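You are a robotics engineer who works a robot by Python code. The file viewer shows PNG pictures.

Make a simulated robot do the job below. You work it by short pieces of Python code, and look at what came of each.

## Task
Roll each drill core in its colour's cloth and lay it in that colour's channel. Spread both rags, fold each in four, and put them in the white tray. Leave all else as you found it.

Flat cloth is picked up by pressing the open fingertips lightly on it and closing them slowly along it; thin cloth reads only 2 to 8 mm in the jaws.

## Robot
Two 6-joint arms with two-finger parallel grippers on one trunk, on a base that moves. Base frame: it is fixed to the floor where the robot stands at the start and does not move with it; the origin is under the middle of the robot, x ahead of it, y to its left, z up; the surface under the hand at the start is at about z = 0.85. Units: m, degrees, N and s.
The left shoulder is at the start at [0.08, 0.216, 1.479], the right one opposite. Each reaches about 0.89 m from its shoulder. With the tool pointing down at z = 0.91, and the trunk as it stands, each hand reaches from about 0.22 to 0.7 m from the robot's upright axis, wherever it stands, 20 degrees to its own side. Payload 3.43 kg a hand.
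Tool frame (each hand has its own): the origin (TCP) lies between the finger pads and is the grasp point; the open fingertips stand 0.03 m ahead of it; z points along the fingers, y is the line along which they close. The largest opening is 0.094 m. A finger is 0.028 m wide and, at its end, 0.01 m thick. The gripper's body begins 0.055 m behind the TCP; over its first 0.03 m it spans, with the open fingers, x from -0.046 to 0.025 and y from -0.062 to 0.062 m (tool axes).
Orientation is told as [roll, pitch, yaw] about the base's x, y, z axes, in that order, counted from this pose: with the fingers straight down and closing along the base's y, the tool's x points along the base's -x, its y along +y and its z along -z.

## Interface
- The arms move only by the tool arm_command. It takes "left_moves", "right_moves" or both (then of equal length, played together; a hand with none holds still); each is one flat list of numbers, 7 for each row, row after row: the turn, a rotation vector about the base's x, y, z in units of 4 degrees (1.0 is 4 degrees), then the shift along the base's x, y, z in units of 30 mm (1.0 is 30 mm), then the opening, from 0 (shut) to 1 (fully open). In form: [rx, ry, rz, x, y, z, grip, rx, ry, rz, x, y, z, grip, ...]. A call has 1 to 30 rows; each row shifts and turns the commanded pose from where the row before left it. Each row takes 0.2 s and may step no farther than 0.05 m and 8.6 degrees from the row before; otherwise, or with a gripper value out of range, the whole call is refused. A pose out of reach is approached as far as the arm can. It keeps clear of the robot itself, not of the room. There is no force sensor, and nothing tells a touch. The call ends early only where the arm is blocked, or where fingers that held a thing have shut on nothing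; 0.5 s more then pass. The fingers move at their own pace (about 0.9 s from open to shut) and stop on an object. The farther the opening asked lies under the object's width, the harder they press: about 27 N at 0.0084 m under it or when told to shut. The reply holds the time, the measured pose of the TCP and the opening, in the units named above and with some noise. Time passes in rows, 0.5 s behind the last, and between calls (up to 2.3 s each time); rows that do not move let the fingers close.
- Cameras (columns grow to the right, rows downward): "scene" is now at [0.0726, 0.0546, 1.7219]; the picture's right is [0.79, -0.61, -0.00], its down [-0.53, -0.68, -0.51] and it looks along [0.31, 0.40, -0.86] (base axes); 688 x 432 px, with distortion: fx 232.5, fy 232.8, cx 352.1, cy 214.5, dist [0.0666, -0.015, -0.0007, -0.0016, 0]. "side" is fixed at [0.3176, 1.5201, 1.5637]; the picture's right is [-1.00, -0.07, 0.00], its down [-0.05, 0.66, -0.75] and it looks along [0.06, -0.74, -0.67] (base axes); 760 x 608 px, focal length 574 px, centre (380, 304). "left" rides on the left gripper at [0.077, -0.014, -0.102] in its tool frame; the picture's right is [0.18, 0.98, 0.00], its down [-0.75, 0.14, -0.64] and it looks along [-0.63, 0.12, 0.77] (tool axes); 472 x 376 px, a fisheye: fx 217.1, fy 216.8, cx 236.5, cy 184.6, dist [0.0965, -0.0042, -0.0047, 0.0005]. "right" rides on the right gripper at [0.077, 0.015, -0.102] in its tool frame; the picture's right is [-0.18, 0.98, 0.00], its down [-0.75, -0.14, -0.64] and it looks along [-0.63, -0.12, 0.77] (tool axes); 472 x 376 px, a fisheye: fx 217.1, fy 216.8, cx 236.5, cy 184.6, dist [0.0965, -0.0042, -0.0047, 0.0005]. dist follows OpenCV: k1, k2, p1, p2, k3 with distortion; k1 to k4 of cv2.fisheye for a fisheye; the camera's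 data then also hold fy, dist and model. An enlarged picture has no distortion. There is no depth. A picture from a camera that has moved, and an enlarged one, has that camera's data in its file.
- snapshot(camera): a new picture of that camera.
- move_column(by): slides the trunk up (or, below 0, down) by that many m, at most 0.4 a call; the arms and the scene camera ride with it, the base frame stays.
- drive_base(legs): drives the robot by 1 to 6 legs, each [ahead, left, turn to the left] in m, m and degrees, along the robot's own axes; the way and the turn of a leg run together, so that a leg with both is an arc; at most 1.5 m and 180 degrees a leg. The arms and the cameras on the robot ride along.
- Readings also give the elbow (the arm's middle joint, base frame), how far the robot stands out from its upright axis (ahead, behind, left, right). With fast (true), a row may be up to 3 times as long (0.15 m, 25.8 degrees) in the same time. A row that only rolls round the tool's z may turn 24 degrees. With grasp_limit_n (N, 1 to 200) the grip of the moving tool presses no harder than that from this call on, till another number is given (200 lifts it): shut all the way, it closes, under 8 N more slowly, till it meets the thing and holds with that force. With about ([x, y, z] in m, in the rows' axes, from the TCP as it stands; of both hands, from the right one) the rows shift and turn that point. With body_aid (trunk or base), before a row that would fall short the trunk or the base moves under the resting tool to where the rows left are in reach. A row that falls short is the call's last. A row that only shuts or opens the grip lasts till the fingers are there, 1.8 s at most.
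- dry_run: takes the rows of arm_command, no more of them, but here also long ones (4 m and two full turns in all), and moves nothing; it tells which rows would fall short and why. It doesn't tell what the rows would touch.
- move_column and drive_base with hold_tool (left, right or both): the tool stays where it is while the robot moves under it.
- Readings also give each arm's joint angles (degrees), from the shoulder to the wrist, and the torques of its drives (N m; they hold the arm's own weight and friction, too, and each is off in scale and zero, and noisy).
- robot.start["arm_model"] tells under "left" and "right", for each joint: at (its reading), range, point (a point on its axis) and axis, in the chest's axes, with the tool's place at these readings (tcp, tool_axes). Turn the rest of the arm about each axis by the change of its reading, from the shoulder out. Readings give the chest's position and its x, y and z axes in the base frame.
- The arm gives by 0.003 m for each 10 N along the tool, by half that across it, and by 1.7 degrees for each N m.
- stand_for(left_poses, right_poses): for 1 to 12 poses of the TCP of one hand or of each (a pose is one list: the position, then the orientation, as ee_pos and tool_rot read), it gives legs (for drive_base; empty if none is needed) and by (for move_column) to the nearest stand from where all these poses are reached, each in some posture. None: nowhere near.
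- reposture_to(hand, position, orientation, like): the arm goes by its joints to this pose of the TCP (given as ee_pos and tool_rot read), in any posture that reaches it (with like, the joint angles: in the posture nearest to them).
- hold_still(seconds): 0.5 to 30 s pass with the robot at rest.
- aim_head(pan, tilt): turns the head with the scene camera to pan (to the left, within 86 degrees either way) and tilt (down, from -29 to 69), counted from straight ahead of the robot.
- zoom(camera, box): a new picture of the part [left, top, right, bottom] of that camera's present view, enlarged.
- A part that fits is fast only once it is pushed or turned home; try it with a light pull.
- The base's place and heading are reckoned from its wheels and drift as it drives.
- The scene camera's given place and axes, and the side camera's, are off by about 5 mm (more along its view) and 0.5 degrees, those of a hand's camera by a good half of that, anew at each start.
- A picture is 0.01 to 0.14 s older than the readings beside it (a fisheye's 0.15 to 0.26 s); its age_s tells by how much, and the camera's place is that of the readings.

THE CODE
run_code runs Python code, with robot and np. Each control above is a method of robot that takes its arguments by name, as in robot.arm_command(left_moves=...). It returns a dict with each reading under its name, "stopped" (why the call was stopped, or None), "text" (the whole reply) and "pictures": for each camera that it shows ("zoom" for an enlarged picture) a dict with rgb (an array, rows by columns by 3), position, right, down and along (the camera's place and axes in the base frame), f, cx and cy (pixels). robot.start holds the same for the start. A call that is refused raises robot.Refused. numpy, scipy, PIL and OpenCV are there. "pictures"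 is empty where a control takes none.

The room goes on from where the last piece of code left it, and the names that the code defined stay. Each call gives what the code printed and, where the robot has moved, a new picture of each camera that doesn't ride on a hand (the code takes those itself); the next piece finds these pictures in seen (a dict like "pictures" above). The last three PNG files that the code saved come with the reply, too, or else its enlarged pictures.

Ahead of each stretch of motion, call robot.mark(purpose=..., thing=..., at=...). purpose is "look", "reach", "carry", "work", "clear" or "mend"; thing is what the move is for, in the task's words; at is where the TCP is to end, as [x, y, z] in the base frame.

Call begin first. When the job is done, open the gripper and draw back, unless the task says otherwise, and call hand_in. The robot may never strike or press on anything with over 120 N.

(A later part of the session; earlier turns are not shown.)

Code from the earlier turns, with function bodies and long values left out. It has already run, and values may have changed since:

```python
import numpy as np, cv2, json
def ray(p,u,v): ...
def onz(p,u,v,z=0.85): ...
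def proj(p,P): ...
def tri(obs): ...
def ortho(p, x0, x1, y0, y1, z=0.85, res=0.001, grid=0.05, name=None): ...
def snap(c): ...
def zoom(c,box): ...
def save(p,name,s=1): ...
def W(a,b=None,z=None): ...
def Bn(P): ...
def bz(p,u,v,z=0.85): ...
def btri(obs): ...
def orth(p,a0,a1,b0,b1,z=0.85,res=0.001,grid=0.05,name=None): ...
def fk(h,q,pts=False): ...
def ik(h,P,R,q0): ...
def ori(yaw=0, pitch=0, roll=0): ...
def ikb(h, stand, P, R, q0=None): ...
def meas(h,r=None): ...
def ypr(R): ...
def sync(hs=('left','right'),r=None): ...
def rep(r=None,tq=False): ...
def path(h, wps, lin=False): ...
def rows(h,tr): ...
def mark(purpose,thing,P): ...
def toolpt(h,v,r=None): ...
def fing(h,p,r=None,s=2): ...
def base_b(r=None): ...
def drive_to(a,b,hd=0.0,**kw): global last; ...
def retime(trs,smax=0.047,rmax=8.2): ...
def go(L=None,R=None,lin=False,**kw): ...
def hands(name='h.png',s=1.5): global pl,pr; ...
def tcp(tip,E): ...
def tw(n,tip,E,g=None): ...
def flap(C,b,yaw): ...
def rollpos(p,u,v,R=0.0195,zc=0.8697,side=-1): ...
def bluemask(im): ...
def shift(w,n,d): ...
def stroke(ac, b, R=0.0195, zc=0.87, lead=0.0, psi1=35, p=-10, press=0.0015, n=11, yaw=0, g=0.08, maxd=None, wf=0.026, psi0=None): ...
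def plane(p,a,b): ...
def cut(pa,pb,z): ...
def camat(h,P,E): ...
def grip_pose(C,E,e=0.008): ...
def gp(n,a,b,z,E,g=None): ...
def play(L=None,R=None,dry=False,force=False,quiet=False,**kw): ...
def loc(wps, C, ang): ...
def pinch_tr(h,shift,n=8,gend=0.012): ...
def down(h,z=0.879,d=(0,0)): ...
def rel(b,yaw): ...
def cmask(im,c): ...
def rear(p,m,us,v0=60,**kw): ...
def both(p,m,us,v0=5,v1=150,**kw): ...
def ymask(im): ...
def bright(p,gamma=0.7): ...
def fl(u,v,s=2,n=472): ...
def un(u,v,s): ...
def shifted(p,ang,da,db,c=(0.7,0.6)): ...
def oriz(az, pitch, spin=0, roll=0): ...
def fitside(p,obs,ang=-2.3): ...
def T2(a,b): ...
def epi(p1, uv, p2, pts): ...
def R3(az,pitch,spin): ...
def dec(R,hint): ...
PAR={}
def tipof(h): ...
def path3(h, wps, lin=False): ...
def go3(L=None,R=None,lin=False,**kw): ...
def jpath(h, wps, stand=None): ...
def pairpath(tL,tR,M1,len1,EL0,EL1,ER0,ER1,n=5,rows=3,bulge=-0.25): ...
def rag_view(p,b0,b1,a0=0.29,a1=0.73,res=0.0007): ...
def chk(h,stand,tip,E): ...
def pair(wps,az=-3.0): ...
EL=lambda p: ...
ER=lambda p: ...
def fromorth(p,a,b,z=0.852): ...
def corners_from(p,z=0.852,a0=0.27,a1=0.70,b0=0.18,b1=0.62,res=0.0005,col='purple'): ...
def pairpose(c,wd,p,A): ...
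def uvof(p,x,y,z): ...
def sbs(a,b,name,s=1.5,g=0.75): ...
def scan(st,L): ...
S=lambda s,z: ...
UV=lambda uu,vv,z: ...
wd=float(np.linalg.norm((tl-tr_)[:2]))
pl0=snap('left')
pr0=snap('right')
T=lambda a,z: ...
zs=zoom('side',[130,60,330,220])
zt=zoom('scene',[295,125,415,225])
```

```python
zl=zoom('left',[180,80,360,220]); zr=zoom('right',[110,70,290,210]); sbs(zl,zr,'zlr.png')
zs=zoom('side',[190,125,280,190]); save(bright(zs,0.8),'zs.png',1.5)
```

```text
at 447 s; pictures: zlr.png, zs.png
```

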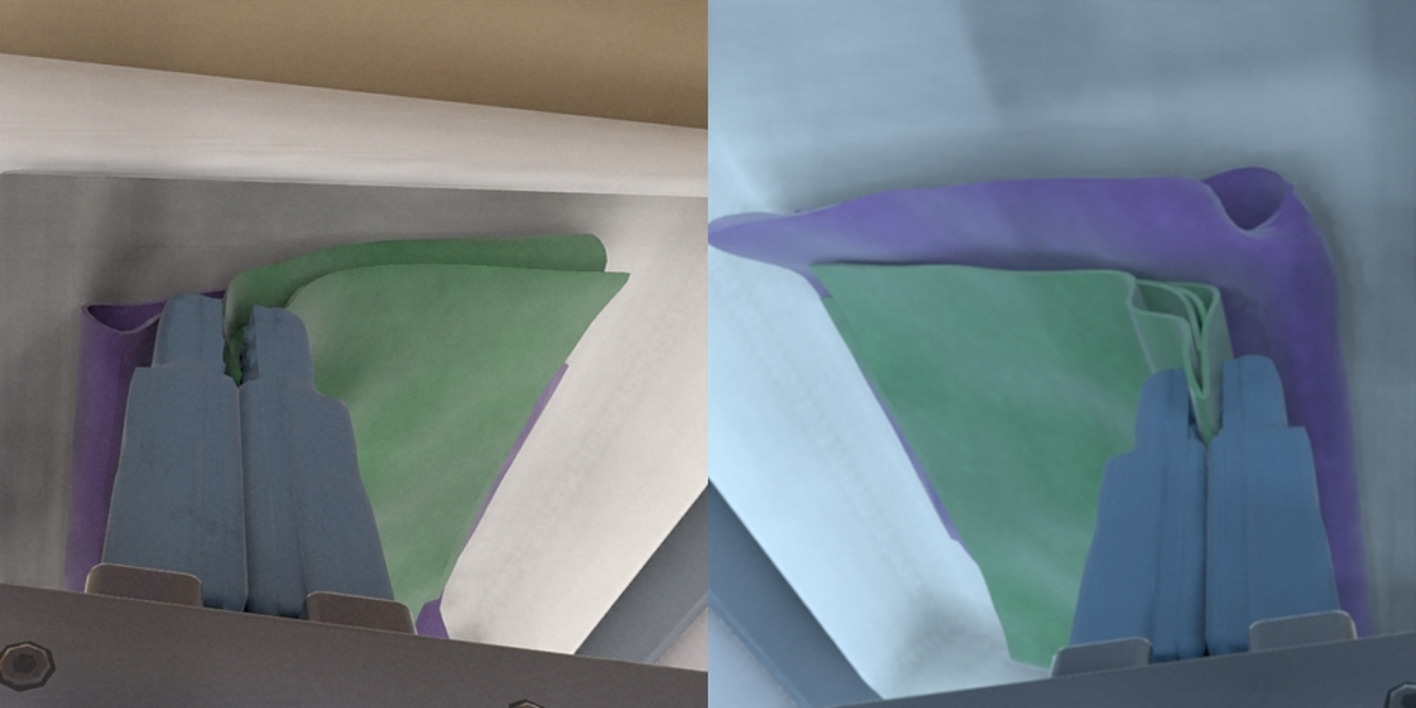

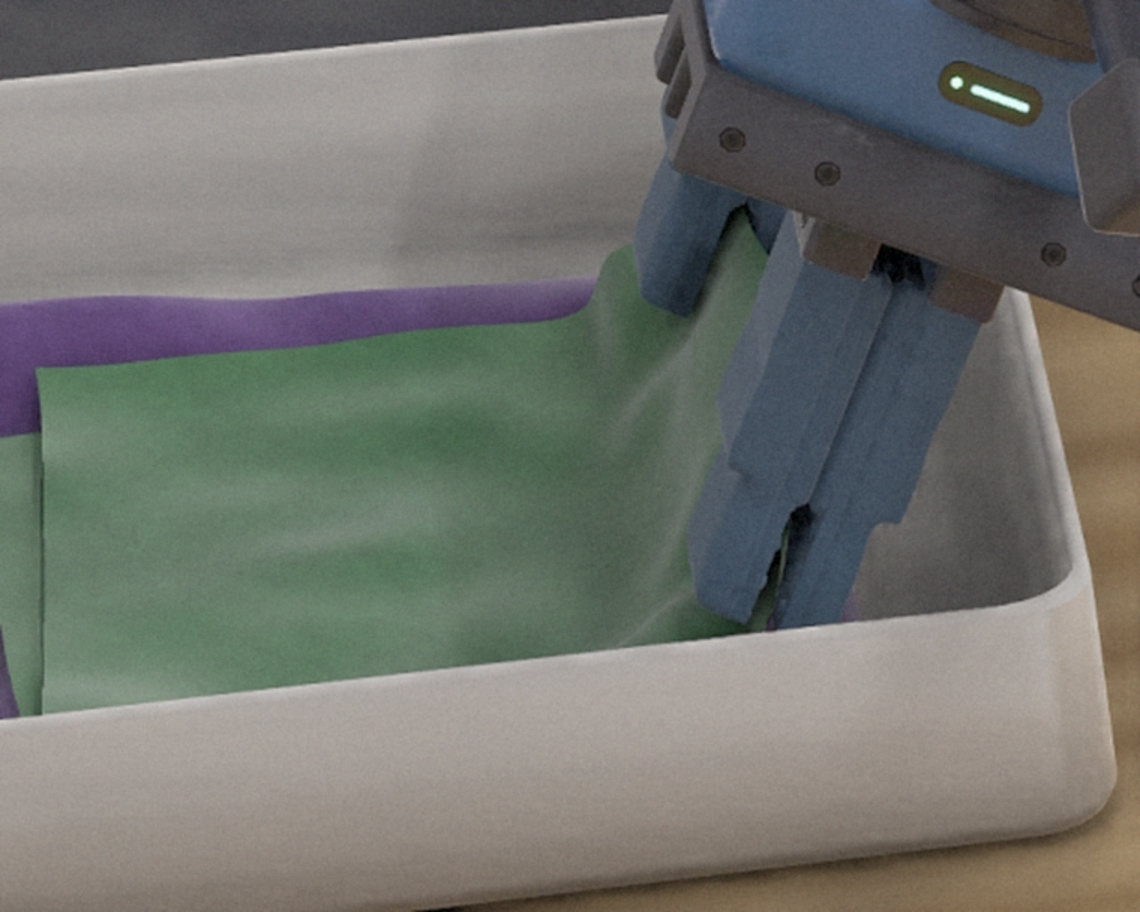

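```python
mark('clear','green rag',(0.56,-0.075,1.02))
go3(*pair([(2,T(0.711,0.883),wd,-26,None,-5.3),(2,T(0.7105,0.885),wd,-25,0.02,-5.3),(2,T(0.70,0.898),wd,-25,0.022,-5.3),(3,T(0.69,0.95),wd+0.01,-24,0.035,-5.5),(7,(0.55,-0.075,1.0),0.36,-26,0.094,-8)]))
zs=zoom('side',[140,100,300,210]); save(bright(zs,0.8),'zs.png',1.5)
zt=zoom('scene',[310,133,400,205]); save(bright(zt,0.9),'zt.png',2)
orth(zt,0.64,0.96,-0.28,0.04,z=0.866,res=0.0004,grid=0.02,name='o.png')
```

```text
left P [0.5617 0.1035 1.0273] ypr [-98.9 -25.5  -3.8] open 0.0934 err mm [-0.3 -1.5  0.3] q [-5.5, 11.8, 0.0, 121.2, -2.7, -107.3, -85.5]
right P [ 0.5124 -0.2532  1.0266] ypr [ 81.3 -25.6  -3.5] open 0.0941 err mm [ 0.4 -1.8 -0.4] q [-5.4, 12.1, 0.0, 120.6, -1.9, -106.9, -86.1]
t 450.8 stopped None chest [0.006 0.002 1.37 ]
at 451 s; pictures: scene, side, zs.png, zt.png, o.png
```

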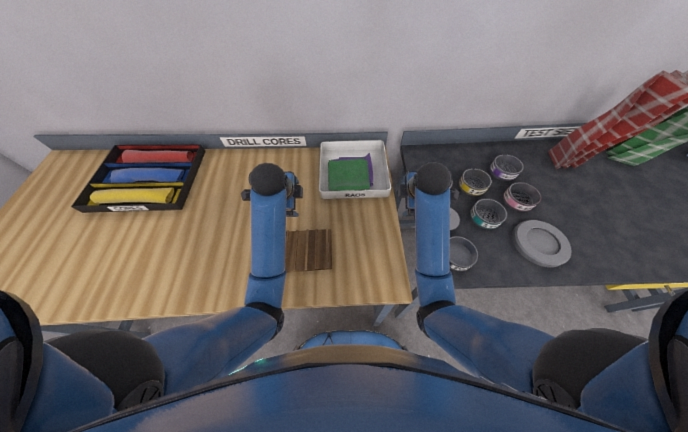

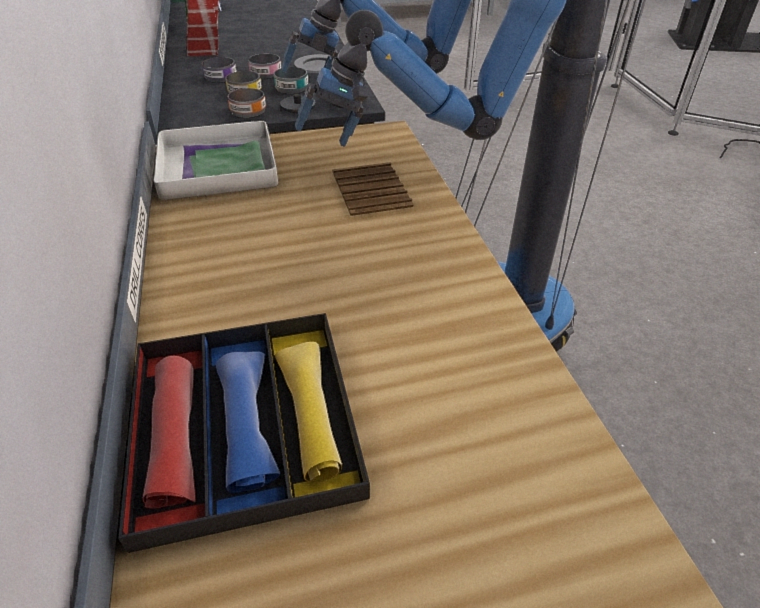

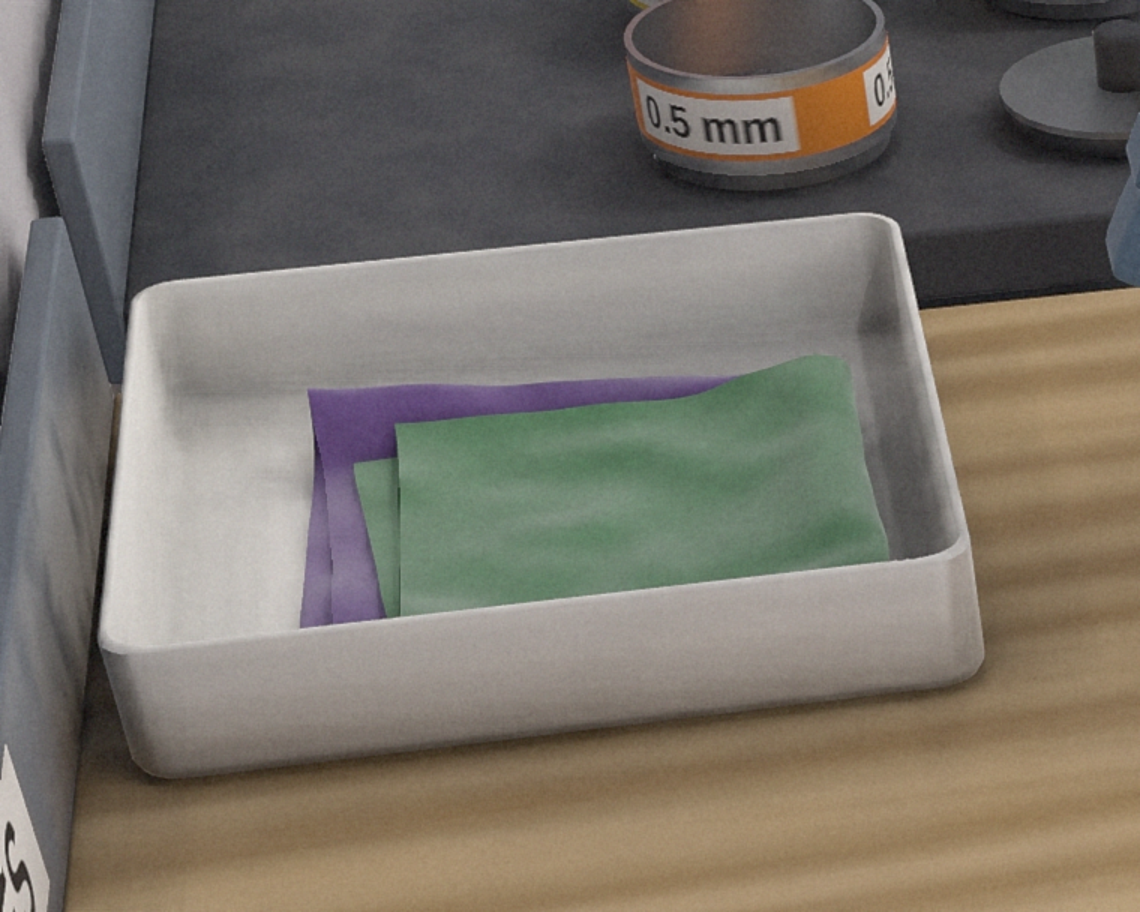

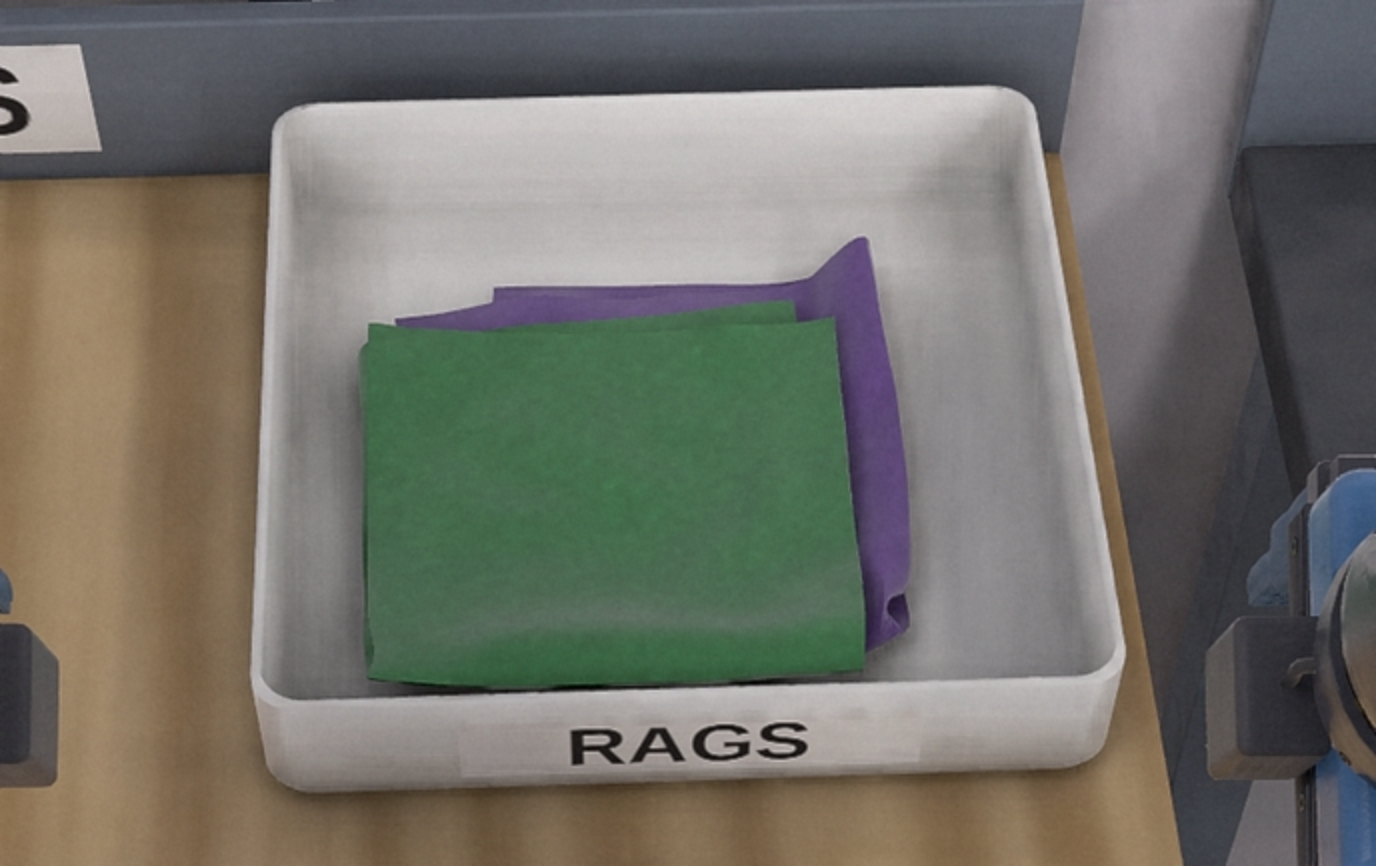

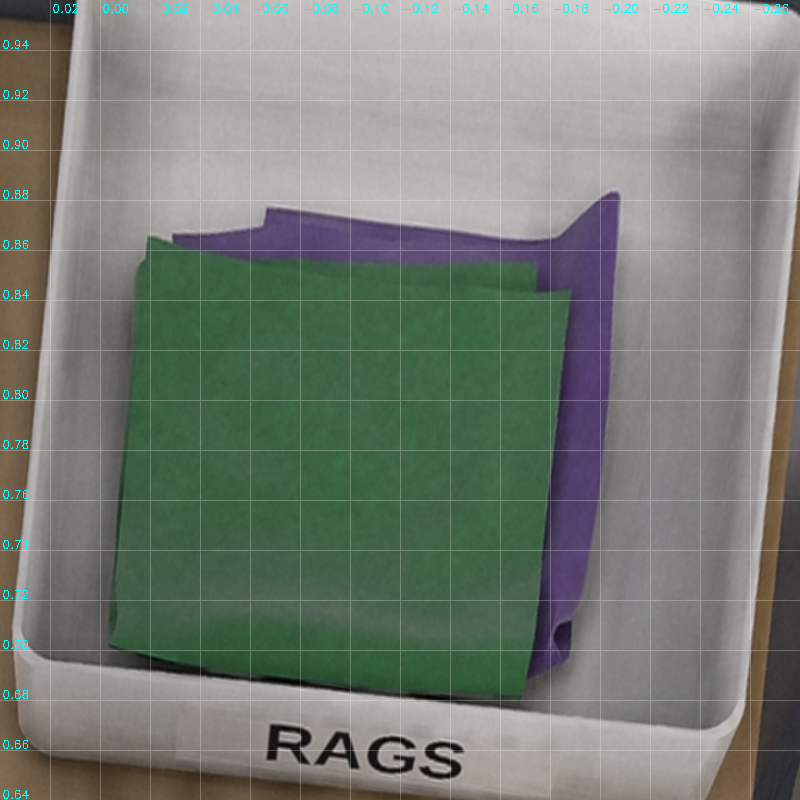

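```python
s0=robot.start['pictures']['side']['rgb']; s1=snap('side')['rgb']
save(np.hstack([s0,s1]),'cmp.png',1.0)
zb=zoom('side',[110,300,390,560]); save(bright(zb,0.8),'zb.png',1.3)
zc=zoom('scene',[60,130,220,230]); save(bright(zc,0.8),'zc.png',1.8)
```

```text
at 451 s; pictures: cmp.png, zb.png, zc.png
```

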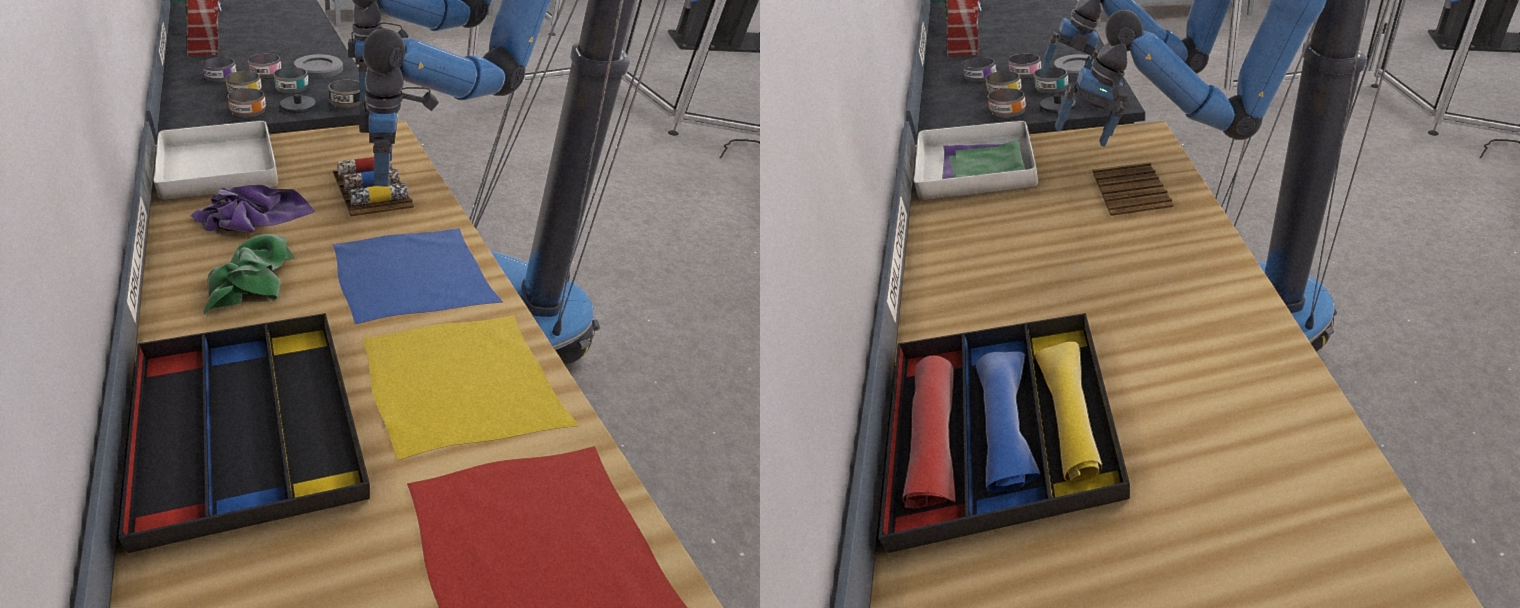

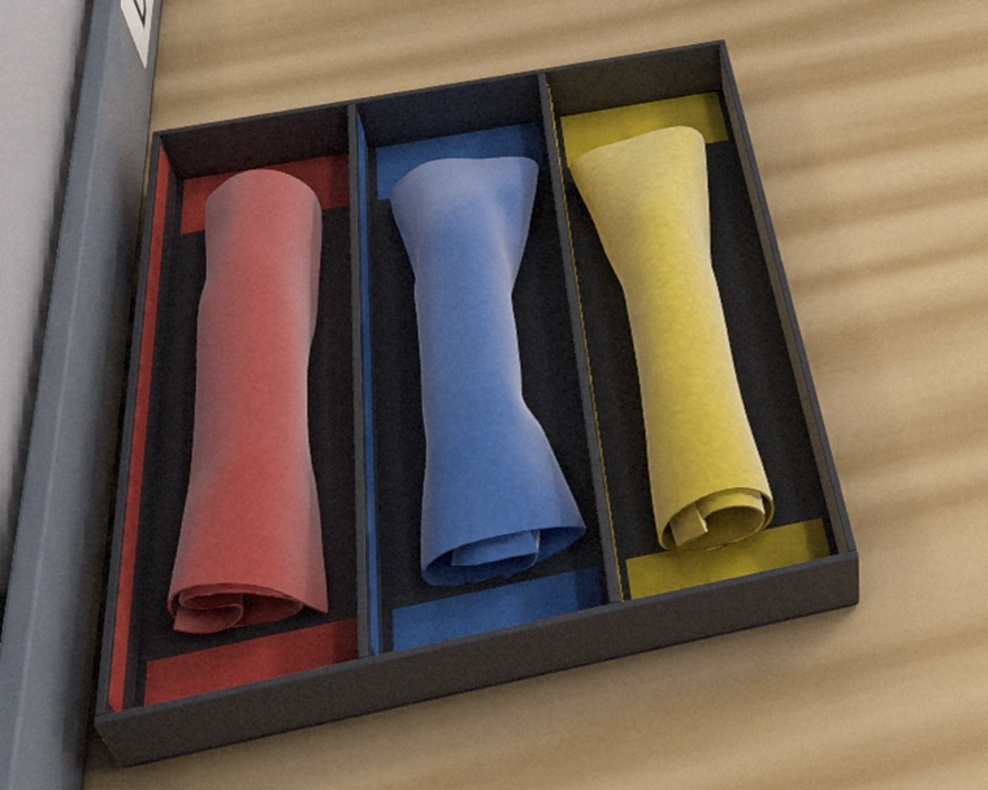

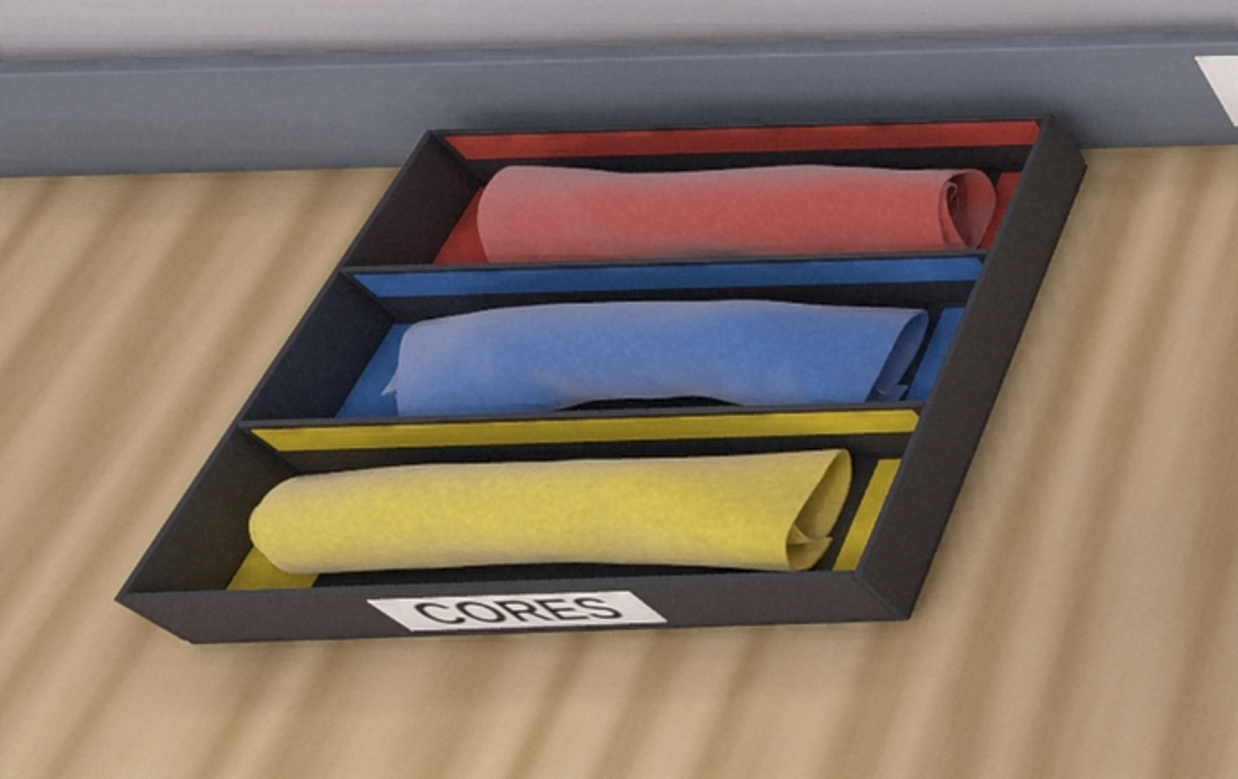

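Request:
hand_in()

```text
Handed in.
```

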